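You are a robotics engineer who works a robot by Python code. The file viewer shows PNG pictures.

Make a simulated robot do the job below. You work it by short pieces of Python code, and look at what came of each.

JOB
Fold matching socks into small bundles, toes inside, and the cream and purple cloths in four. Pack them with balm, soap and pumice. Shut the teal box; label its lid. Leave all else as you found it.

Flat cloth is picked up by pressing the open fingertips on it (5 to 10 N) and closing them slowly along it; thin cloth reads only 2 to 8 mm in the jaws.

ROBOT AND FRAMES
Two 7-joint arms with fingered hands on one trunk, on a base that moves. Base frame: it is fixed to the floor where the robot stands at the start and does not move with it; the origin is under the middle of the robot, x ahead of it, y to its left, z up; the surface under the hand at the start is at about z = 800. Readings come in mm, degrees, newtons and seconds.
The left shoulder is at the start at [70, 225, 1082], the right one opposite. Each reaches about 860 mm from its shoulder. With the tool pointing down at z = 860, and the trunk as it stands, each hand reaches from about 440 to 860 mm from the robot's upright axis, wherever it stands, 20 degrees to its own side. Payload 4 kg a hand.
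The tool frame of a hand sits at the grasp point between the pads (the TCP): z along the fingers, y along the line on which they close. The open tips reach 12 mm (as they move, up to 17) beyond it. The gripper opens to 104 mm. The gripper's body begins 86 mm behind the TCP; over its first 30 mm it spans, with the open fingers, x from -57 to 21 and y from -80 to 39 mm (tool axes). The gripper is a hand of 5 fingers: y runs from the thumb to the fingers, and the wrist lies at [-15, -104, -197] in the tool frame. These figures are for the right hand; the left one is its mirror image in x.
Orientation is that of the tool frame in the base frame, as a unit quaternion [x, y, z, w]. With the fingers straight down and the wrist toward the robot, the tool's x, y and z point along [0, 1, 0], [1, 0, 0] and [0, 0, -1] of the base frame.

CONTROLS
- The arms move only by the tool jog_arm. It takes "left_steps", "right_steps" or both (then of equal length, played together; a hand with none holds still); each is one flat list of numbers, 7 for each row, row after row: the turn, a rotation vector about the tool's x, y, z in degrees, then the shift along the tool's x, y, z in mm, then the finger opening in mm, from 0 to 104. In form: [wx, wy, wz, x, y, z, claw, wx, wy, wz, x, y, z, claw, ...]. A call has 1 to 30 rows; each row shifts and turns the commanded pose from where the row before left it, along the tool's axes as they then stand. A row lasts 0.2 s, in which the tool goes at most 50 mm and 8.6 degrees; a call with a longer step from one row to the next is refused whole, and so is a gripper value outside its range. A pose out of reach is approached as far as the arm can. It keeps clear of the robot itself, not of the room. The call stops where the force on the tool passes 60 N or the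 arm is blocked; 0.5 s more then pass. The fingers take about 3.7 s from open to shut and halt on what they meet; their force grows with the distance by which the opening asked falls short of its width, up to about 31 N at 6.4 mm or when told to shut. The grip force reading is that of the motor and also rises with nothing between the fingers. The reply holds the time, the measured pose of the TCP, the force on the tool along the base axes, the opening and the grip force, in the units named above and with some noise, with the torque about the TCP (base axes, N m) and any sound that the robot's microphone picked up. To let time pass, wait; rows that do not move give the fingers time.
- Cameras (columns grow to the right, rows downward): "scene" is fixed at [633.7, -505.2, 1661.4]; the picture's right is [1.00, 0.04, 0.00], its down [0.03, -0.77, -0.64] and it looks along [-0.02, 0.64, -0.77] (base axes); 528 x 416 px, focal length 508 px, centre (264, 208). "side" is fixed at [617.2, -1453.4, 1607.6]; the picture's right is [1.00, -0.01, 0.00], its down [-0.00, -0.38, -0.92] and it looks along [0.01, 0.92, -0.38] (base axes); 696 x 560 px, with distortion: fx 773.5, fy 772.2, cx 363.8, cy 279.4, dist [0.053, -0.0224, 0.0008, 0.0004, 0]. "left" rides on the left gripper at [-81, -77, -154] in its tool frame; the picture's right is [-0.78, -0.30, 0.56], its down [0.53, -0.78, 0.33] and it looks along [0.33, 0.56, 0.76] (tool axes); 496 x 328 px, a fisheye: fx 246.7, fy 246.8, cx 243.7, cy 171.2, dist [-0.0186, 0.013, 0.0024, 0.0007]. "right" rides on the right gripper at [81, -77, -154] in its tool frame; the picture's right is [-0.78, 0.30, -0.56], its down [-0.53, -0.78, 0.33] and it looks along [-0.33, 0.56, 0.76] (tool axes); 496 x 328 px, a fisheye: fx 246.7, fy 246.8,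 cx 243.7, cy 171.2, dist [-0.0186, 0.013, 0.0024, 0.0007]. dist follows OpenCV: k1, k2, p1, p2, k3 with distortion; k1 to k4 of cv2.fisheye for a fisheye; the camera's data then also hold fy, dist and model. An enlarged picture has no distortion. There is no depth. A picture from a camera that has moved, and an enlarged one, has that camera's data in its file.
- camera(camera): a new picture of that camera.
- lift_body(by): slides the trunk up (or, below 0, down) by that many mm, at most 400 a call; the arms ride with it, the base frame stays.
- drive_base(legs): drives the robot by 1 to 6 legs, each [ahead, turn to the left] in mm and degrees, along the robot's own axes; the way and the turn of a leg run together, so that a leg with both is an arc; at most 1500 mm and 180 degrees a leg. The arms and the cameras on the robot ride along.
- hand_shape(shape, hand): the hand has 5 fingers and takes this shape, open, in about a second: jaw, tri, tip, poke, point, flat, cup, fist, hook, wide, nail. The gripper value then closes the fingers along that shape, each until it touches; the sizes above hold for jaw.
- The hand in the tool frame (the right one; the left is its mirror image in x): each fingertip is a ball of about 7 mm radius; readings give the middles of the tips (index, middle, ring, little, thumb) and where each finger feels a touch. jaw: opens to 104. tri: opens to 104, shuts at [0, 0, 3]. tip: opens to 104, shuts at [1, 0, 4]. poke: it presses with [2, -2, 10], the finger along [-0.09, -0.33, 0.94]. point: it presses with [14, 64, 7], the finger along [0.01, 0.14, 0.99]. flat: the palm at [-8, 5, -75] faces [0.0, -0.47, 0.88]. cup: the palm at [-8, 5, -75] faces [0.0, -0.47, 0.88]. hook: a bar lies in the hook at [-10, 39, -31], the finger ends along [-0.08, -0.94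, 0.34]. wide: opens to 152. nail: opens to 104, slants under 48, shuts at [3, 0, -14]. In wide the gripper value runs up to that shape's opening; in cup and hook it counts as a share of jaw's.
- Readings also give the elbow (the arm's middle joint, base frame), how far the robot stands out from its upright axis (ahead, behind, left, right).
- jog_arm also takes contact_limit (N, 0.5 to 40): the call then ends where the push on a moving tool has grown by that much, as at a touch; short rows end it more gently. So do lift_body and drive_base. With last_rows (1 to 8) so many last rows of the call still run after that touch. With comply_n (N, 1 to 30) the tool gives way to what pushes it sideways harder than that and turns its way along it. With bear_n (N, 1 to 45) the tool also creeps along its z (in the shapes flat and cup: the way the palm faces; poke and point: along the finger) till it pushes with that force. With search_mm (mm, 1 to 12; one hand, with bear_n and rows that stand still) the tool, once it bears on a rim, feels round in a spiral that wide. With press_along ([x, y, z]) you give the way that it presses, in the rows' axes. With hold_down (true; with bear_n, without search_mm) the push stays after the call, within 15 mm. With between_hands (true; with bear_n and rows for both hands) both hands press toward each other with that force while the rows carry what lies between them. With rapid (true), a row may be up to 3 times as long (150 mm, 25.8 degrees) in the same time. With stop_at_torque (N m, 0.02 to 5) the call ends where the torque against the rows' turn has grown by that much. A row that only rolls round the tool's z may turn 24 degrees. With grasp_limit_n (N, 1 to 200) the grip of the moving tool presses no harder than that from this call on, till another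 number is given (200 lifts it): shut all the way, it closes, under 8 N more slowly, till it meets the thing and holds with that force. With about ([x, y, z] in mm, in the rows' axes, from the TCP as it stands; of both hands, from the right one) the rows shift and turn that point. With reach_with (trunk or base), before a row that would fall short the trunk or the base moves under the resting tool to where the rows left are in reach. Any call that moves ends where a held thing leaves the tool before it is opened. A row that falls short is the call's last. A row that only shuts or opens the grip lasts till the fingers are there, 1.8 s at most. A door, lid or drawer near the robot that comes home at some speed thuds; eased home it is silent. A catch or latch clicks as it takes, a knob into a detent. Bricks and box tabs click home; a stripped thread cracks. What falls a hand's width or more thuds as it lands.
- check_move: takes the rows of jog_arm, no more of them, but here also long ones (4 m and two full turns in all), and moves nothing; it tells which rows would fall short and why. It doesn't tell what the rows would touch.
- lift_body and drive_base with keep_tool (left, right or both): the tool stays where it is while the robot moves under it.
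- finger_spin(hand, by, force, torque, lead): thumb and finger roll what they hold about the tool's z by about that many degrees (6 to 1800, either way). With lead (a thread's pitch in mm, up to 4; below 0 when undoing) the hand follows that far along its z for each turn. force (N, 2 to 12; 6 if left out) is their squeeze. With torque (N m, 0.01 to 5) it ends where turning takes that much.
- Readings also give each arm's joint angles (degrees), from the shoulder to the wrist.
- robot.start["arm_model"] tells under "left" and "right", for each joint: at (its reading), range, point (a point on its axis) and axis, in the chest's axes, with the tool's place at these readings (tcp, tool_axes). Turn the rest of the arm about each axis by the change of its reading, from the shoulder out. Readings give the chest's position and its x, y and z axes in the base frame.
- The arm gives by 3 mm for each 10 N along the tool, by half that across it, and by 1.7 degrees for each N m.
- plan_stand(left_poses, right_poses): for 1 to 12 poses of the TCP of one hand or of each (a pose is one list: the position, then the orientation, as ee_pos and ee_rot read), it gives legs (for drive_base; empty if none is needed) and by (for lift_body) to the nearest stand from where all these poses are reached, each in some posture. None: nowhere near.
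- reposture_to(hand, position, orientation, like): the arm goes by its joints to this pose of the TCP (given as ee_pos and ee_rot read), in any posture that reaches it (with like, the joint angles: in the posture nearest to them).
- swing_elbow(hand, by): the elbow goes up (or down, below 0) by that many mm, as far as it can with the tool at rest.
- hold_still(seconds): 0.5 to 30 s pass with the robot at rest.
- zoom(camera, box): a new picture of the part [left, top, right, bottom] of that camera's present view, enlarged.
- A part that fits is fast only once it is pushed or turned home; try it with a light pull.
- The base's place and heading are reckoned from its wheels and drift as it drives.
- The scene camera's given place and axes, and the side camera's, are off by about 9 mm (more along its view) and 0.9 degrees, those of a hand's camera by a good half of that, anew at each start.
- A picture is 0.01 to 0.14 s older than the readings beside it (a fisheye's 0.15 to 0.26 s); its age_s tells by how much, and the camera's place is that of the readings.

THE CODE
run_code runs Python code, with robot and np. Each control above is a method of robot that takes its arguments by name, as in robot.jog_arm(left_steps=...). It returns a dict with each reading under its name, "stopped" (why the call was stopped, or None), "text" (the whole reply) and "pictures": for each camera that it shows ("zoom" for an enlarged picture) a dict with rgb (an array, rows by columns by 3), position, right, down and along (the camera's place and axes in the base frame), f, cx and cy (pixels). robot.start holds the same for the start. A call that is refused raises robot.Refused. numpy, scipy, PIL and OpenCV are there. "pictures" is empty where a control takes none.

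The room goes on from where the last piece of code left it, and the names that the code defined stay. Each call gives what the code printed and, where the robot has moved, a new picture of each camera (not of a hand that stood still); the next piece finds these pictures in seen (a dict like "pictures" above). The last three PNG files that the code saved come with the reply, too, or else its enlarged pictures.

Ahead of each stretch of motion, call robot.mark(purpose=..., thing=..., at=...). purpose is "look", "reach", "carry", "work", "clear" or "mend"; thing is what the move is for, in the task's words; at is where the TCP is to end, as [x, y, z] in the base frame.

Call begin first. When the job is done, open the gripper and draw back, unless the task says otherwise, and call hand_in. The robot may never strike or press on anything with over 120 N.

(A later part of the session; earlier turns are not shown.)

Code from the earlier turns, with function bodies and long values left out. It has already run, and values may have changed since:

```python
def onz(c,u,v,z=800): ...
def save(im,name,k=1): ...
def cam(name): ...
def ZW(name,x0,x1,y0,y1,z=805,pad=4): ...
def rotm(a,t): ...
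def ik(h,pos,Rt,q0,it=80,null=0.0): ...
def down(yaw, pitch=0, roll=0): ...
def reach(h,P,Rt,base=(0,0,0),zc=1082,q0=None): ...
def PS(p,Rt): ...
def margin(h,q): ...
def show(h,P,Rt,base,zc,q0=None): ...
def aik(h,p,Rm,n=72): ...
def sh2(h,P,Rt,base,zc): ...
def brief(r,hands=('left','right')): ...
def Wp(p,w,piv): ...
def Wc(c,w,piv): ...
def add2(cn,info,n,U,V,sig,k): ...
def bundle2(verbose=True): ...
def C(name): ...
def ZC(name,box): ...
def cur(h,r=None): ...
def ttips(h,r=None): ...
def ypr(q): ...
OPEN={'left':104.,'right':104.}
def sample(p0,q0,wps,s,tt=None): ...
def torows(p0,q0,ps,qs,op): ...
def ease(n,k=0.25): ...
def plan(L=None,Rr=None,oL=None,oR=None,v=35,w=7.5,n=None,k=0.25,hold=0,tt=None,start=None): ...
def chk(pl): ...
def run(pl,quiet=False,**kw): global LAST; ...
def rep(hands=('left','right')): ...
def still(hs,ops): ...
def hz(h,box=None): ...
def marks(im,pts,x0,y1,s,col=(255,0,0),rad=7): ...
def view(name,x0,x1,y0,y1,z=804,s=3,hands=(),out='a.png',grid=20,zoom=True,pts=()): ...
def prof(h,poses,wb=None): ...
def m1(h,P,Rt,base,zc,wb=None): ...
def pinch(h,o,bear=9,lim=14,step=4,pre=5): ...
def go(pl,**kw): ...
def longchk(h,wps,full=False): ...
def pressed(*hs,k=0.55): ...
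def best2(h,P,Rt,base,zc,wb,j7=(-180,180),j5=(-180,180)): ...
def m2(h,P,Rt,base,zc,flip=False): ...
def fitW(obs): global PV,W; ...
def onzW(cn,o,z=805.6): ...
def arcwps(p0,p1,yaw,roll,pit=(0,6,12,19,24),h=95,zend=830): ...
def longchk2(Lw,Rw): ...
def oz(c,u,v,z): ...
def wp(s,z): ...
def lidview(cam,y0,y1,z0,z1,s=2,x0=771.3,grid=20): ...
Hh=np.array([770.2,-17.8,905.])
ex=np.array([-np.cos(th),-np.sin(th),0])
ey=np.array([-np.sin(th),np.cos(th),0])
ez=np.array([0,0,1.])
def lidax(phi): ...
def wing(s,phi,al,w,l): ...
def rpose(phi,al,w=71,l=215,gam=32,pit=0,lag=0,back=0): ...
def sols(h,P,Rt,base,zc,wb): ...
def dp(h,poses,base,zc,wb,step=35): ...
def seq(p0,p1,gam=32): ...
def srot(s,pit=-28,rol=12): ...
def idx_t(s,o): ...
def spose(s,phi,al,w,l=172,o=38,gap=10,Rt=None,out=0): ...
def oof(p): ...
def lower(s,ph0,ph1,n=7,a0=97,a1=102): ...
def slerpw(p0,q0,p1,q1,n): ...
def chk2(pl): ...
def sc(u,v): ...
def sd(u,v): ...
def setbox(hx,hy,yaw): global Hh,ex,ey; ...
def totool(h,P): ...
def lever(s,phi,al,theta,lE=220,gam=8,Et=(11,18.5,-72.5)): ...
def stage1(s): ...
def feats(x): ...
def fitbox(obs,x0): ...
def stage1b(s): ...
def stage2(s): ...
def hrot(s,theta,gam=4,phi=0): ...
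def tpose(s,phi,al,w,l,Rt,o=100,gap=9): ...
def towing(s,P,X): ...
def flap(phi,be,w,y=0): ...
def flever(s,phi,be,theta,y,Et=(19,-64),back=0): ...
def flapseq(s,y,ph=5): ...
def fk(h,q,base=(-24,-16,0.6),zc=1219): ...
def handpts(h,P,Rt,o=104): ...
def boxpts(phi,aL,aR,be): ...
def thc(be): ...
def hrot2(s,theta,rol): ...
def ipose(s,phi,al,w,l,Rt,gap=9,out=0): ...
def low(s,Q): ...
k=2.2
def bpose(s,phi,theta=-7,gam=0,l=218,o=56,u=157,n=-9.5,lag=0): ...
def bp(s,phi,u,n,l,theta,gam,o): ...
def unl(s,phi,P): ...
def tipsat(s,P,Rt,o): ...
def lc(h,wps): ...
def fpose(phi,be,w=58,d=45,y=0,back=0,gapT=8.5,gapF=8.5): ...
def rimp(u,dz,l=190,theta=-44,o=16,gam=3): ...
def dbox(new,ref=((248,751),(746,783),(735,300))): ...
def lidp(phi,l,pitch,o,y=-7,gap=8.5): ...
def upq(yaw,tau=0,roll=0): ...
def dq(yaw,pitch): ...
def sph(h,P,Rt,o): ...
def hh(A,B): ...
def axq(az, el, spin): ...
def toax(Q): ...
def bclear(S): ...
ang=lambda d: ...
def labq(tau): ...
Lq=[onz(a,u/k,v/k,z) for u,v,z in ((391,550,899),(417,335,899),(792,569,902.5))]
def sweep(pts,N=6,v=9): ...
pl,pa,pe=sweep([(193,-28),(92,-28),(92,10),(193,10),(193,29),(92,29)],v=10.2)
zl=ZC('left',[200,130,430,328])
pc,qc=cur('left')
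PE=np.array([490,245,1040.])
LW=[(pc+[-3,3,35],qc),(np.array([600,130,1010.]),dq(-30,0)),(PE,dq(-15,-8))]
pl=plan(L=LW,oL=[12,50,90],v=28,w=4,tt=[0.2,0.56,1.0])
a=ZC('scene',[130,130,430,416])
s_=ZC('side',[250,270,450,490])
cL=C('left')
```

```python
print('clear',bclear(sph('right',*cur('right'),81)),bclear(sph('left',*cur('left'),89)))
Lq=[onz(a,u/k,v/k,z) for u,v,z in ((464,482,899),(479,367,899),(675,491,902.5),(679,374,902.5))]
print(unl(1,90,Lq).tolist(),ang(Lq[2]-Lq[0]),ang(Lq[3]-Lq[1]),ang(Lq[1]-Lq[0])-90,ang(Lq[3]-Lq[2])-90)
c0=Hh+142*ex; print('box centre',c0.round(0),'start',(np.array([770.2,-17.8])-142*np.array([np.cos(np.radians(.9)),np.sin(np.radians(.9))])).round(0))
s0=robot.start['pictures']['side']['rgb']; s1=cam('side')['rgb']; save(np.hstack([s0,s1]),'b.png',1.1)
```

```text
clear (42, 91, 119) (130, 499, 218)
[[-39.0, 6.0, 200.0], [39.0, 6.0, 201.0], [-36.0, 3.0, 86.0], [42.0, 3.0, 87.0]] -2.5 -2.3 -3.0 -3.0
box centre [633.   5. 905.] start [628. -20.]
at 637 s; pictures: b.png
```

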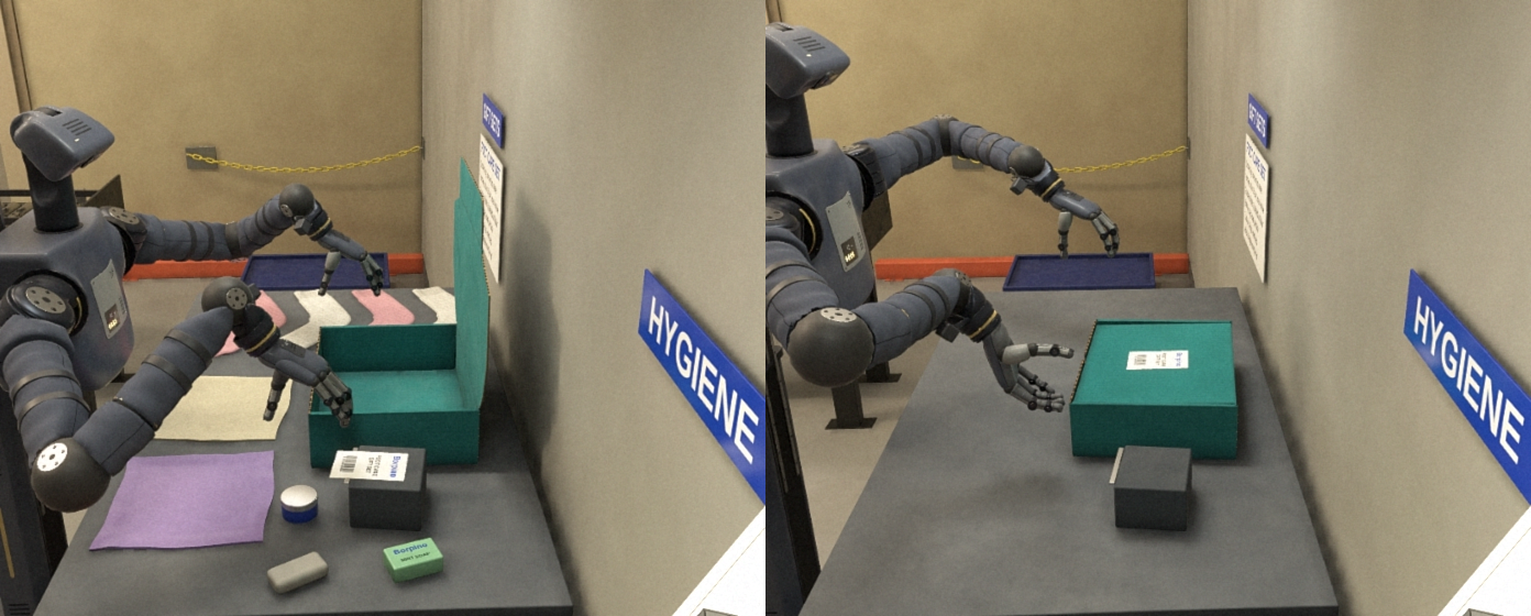

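```python
pc,qc=cur('right'); PE=np.array([470,-320,1030.])
robot.mark(purpose='clear',thing='teal box',at=[float(v) for v in PE])
go(plan(Rr=[(PE,upq(-5,8))],oR=[92],v=22,w=4))
print('clear',bclear(sph('right',*cur('right'),92)))
s_=ZC('side',[250,270,450,490]); save(s_,'b.png',1.4)
```

```text
t 638.6 stopped: None
  right [ 469.5 -320.5 1030.3] ypr [175.7  82.2   1.1] F [-3.1  0.3 -4.2] open 93.2 grip 0.1 q [81, 77, -94, 140, 34, -71, -100] elb [135.0, -566.0, 1200.0]
    right joints allow a turn about the tool's z of : [60.0, -60.0]
clear (120, 113, 157)
at 639 s; pictures: scene, right, side, b.png
```

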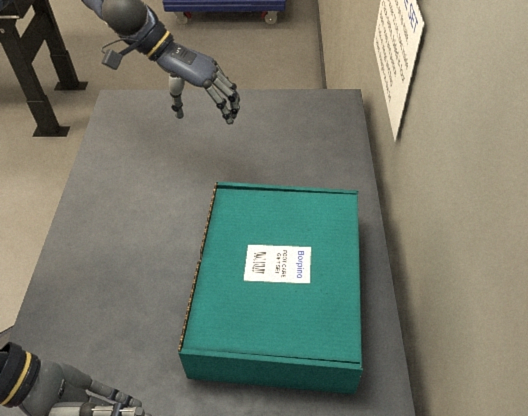

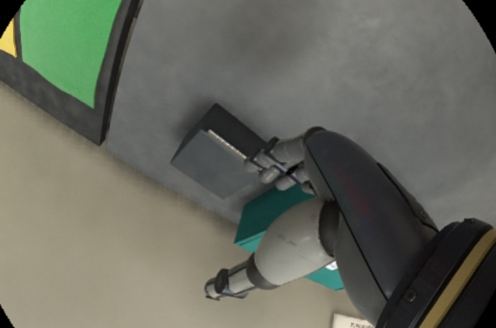

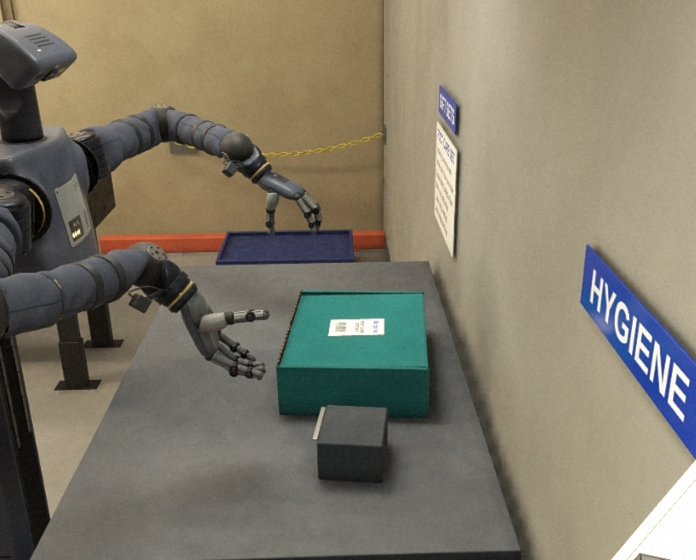

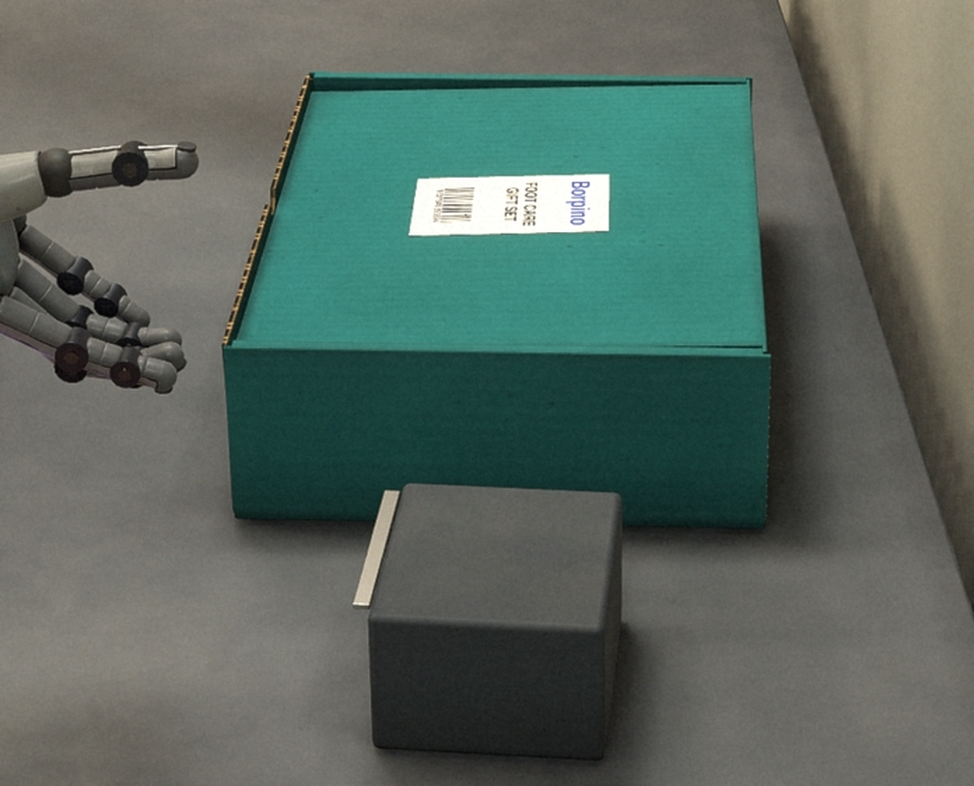

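Request:
hand_in()

```text
Handed in.
```

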